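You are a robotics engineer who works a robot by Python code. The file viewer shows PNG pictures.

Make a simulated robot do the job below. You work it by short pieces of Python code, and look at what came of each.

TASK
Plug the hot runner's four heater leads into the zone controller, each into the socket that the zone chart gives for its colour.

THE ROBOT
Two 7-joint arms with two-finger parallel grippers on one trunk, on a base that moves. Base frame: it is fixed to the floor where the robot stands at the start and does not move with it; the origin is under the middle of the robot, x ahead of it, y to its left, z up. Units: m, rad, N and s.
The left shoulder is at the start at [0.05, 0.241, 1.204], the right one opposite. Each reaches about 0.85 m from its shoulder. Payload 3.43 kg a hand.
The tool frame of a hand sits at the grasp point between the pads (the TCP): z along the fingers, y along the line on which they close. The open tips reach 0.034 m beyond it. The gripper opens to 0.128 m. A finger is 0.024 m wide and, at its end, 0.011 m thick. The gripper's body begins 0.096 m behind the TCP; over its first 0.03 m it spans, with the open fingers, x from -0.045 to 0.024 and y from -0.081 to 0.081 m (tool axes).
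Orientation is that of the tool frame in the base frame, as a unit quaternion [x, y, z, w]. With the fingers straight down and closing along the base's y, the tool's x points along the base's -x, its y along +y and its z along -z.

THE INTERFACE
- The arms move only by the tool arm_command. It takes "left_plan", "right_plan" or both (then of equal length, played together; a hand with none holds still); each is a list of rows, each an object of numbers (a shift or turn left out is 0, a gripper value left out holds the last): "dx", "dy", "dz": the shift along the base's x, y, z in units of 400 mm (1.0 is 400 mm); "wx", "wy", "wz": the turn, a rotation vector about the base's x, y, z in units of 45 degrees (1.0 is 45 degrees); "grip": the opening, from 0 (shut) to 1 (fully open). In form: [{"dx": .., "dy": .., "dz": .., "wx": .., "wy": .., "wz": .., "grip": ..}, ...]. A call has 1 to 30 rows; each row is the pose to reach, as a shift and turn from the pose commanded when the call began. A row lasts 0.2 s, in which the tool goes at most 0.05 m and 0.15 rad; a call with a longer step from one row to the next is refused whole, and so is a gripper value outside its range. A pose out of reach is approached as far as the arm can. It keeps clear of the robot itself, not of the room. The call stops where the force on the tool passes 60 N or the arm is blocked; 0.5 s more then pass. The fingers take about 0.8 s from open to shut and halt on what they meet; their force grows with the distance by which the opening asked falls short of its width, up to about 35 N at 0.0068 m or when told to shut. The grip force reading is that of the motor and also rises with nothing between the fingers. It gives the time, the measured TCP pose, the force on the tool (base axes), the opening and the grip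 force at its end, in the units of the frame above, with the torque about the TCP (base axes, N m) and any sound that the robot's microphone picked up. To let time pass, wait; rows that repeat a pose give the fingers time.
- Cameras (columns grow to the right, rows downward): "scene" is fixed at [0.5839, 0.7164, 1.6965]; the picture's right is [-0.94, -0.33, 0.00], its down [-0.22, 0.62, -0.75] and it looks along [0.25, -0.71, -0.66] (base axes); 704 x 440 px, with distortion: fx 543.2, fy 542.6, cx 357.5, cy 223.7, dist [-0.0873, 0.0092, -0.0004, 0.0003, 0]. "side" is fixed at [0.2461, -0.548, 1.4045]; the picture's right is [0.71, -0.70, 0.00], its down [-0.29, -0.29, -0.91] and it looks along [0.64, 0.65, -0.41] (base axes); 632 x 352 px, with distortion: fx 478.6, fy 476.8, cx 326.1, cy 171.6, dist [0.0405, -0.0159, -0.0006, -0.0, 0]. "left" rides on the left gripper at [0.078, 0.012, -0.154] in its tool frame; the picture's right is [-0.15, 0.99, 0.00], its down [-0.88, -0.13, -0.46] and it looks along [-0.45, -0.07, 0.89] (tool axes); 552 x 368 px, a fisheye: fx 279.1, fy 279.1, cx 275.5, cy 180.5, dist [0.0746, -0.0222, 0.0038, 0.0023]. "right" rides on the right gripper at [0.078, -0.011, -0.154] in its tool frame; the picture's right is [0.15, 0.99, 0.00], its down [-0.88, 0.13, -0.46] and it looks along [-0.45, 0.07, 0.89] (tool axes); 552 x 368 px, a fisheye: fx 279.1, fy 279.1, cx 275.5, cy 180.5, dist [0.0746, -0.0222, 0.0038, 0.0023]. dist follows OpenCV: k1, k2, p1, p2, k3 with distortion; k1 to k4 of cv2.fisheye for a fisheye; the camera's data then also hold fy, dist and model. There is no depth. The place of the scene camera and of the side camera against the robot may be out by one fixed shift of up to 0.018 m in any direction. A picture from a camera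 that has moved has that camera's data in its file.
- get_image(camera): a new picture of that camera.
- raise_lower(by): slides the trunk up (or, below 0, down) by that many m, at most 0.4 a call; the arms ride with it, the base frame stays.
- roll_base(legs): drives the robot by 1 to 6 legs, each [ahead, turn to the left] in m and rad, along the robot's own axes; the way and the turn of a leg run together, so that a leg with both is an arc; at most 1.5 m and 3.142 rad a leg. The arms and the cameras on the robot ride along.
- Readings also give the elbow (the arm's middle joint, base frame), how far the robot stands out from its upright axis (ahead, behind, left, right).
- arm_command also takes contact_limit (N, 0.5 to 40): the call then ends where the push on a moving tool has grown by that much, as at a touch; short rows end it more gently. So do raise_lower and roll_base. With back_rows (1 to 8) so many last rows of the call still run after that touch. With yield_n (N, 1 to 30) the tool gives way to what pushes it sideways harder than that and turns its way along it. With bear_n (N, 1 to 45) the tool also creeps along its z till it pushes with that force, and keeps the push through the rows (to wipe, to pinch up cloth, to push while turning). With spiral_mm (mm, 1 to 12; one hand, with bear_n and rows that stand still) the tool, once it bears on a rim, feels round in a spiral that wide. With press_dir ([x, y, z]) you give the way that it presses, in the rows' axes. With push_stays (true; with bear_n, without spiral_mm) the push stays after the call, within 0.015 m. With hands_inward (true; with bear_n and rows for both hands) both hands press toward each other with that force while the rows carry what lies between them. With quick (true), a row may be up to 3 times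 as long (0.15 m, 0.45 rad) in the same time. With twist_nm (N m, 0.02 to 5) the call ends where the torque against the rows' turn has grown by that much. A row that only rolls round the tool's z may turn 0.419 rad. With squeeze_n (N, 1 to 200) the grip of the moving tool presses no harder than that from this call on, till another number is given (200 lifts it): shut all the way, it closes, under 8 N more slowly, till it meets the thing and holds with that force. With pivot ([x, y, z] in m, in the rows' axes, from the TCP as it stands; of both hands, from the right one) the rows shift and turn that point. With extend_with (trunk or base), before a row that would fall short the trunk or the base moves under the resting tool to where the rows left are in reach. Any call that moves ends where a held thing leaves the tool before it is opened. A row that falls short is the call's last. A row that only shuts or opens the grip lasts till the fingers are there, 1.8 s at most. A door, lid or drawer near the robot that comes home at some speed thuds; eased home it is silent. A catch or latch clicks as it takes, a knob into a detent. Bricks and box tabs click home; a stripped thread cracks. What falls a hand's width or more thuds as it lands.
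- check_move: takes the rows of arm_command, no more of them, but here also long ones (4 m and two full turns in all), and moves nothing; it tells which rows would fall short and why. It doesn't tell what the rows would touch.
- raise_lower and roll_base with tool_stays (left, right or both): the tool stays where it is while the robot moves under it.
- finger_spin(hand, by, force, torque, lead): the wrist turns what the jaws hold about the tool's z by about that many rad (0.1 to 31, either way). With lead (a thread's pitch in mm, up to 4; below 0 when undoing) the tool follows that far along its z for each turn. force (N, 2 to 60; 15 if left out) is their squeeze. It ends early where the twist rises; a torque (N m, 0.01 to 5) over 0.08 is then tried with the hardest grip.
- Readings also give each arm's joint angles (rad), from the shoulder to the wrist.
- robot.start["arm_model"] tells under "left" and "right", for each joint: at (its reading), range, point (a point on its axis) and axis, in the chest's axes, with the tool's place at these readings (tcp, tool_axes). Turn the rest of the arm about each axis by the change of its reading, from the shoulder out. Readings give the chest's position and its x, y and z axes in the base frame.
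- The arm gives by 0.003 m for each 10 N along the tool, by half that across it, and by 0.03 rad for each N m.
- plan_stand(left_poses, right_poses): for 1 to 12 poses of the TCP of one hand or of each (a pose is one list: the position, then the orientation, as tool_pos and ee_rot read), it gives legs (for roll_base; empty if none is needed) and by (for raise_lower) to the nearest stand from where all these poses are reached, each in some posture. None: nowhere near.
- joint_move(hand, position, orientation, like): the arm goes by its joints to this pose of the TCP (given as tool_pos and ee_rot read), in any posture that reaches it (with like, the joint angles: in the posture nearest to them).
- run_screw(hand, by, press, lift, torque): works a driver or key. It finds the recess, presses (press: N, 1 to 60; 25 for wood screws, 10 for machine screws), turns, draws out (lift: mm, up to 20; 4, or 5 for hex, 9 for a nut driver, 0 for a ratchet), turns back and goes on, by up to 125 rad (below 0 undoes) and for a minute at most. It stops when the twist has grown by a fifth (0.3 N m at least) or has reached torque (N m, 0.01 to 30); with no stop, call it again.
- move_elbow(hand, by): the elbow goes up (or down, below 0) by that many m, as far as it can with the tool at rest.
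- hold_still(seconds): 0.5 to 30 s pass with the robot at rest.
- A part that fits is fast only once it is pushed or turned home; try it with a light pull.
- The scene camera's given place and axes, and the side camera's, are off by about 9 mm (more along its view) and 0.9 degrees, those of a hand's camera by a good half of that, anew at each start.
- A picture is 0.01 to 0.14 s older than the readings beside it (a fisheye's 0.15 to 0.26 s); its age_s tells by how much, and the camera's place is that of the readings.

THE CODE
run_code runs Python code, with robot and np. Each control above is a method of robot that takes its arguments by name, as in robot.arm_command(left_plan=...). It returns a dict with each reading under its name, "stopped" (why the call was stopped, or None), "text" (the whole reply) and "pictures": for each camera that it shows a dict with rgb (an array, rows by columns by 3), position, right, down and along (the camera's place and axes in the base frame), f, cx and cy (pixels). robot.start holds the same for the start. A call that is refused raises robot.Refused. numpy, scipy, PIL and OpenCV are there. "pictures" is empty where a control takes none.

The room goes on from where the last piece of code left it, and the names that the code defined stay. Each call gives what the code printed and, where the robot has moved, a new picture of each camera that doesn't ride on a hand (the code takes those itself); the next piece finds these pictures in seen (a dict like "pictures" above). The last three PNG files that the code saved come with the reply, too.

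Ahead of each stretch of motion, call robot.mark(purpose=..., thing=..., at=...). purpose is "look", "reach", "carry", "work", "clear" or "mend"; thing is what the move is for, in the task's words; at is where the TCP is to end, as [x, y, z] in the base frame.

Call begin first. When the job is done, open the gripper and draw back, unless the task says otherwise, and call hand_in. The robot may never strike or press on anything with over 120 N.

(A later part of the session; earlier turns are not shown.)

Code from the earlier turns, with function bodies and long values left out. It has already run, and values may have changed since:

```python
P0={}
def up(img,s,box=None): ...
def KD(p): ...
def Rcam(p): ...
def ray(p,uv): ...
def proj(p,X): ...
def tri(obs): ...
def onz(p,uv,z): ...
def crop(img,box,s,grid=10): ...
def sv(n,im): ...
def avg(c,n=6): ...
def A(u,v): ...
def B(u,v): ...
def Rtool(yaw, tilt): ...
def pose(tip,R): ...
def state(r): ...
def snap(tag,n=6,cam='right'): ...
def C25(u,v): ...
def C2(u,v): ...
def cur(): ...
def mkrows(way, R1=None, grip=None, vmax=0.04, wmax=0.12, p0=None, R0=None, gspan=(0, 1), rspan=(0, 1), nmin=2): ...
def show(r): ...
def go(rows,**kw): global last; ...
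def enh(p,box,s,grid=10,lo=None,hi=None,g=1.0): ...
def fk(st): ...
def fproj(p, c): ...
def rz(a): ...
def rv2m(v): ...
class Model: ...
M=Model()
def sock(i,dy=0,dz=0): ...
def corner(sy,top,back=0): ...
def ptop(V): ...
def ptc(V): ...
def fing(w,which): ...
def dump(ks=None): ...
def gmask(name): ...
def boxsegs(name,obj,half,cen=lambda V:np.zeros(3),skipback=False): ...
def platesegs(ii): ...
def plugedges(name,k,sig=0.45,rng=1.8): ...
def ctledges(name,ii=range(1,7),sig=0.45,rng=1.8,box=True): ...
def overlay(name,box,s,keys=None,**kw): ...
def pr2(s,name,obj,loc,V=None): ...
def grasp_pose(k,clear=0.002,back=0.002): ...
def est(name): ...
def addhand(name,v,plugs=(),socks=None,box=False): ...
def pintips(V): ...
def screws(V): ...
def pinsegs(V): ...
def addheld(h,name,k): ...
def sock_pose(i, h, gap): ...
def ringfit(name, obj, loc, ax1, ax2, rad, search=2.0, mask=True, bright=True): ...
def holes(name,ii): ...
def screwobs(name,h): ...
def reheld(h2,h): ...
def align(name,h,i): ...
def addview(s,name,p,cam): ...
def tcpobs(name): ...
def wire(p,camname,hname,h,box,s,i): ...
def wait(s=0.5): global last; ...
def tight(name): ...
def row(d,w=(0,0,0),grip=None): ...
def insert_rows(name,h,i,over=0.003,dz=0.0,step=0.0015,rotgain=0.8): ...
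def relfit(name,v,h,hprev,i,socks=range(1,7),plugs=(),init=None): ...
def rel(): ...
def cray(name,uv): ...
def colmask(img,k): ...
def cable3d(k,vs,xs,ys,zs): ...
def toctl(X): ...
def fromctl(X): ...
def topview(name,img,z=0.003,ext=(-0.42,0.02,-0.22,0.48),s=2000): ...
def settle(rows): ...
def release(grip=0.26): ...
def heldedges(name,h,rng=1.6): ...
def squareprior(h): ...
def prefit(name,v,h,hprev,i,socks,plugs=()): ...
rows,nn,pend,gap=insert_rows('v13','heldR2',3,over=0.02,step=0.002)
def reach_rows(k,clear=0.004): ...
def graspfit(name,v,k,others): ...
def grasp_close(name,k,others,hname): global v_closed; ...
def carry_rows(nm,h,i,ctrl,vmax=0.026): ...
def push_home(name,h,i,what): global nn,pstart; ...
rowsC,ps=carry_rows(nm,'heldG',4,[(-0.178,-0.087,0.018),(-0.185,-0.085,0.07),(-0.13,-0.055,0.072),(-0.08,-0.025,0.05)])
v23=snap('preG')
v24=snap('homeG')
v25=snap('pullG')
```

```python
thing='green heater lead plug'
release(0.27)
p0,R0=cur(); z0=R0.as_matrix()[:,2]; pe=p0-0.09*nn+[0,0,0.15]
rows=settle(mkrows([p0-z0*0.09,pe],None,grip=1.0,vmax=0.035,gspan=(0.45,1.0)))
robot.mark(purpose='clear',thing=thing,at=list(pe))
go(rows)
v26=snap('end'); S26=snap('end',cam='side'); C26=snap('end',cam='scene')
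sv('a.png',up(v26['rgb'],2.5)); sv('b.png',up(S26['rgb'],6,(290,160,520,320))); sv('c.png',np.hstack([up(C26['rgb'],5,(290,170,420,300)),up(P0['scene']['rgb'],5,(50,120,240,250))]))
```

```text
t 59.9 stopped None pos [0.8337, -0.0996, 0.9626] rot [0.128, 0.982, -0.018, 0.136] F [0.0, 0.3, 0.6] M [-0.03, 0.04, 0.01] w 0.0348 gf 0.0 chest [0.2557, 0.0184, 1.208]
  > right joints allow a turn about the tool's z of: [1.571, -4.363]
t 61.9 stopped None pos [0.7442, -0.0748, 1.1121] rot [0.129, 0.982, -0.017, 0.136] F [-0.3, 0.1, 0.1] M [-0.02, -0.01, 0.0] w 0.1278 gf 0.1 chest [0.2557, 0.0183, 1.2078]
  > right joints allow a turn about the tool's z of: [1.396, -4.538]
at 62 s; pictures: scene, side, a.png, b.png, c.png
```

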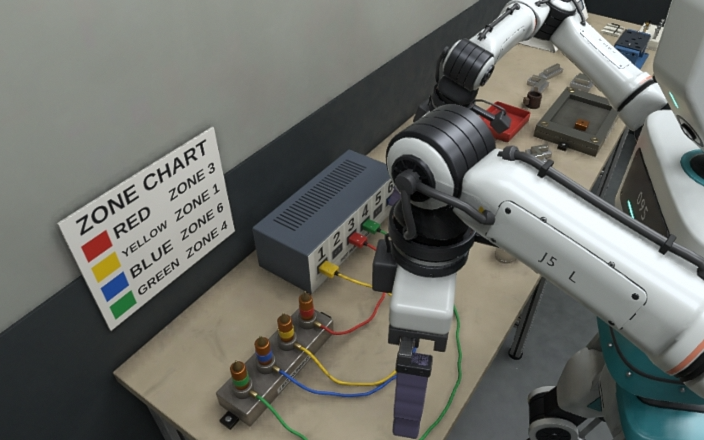

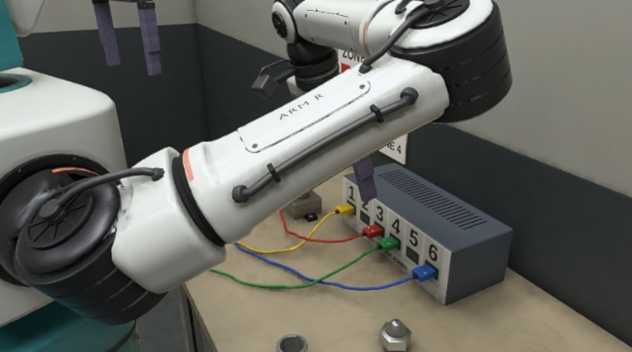

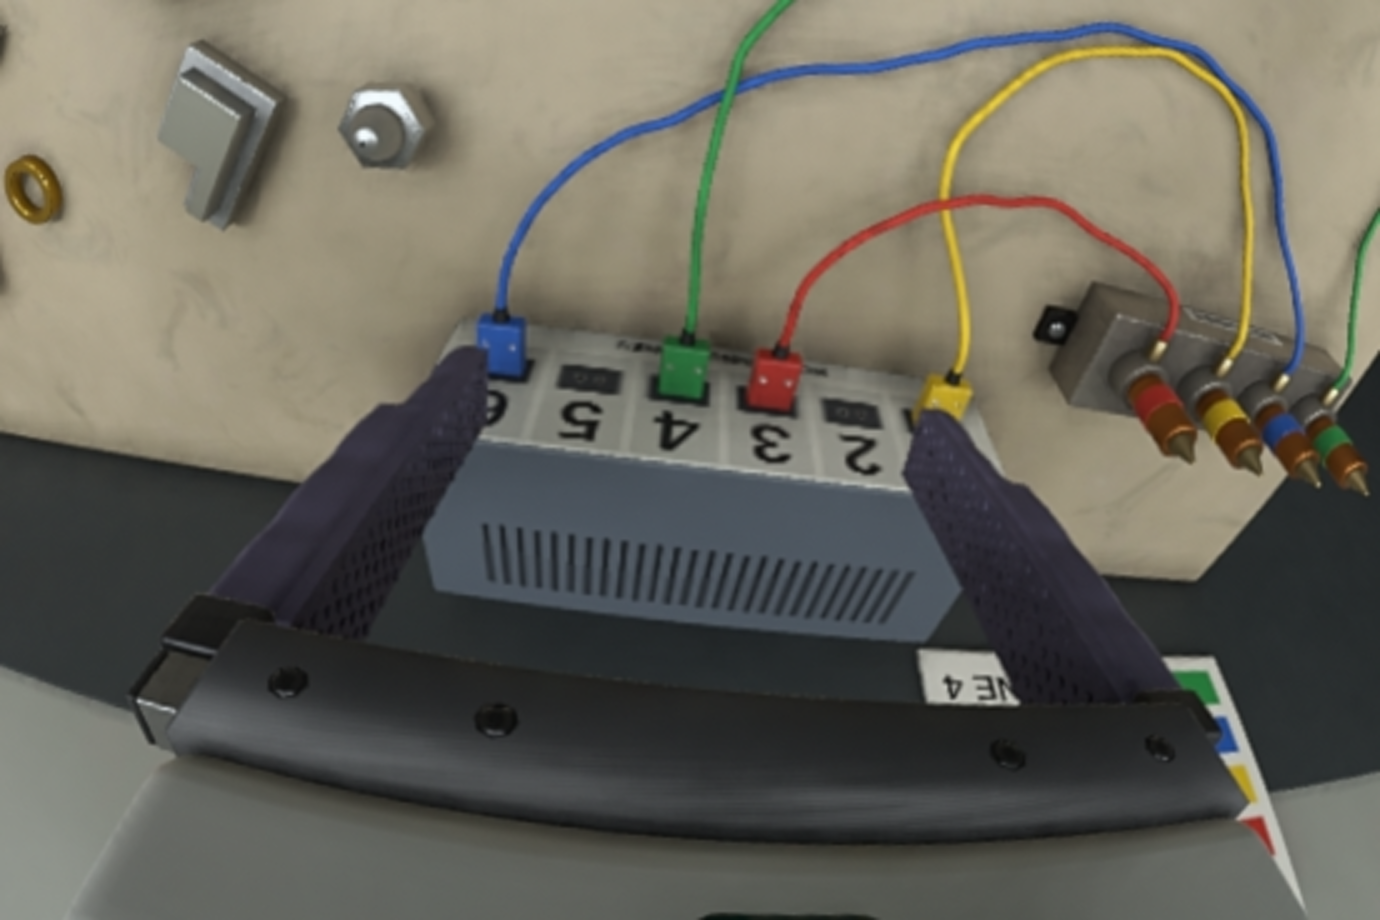

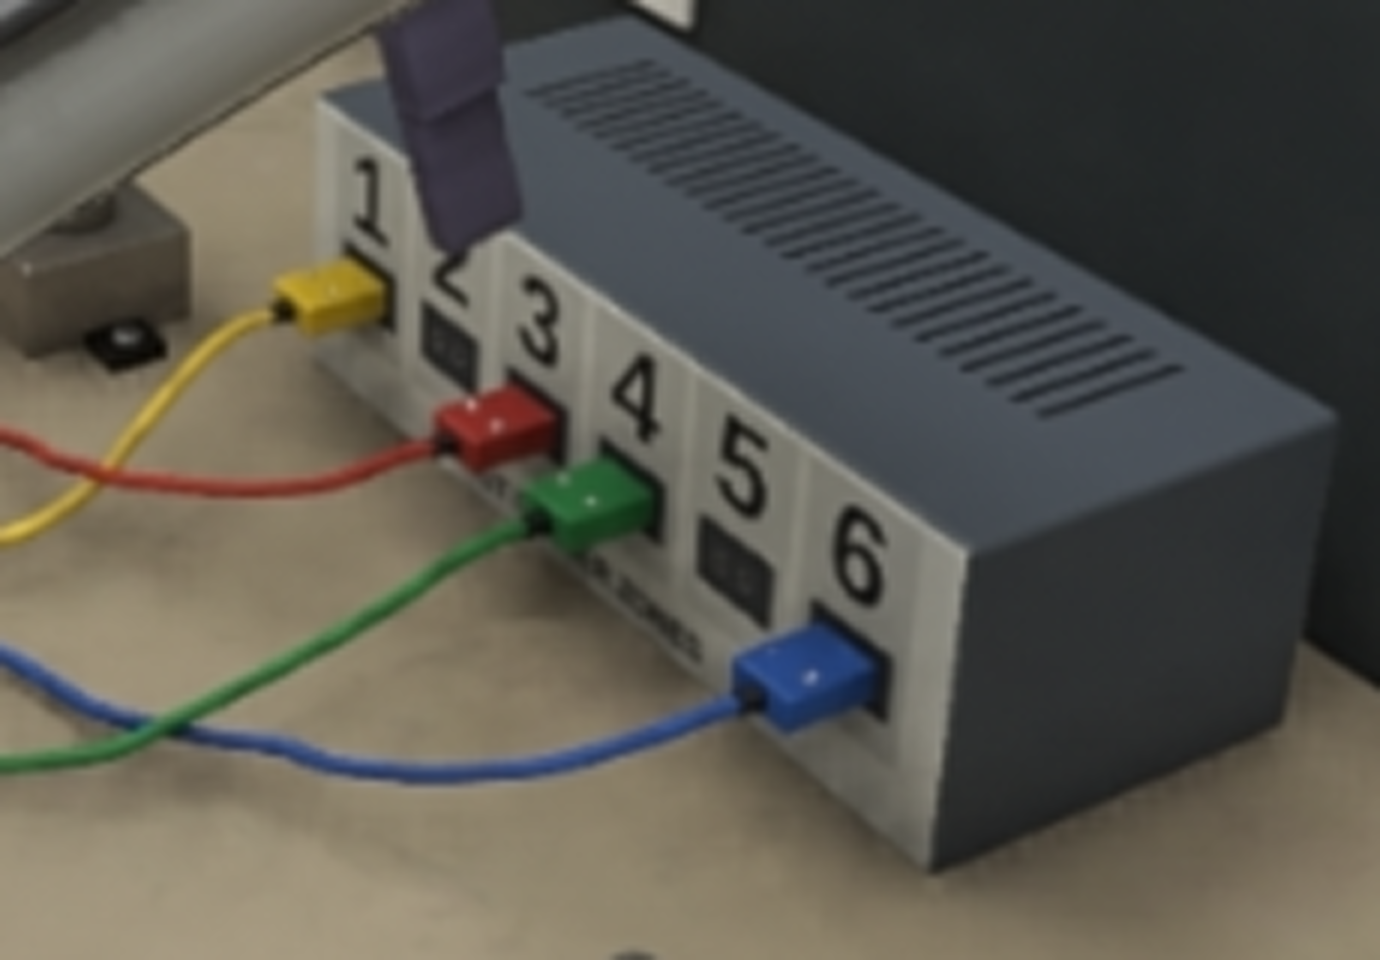

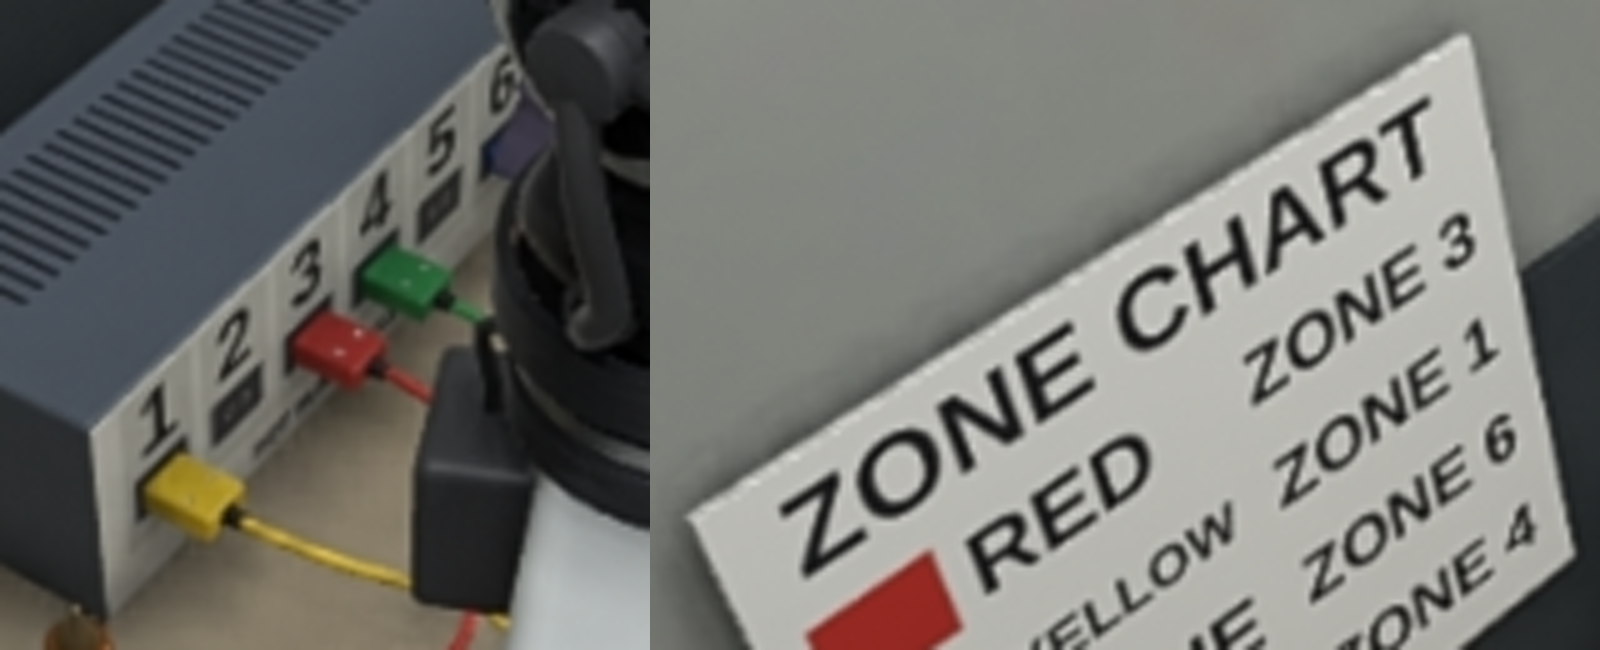

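Request:
hand_in()

```text
Handed in.
```

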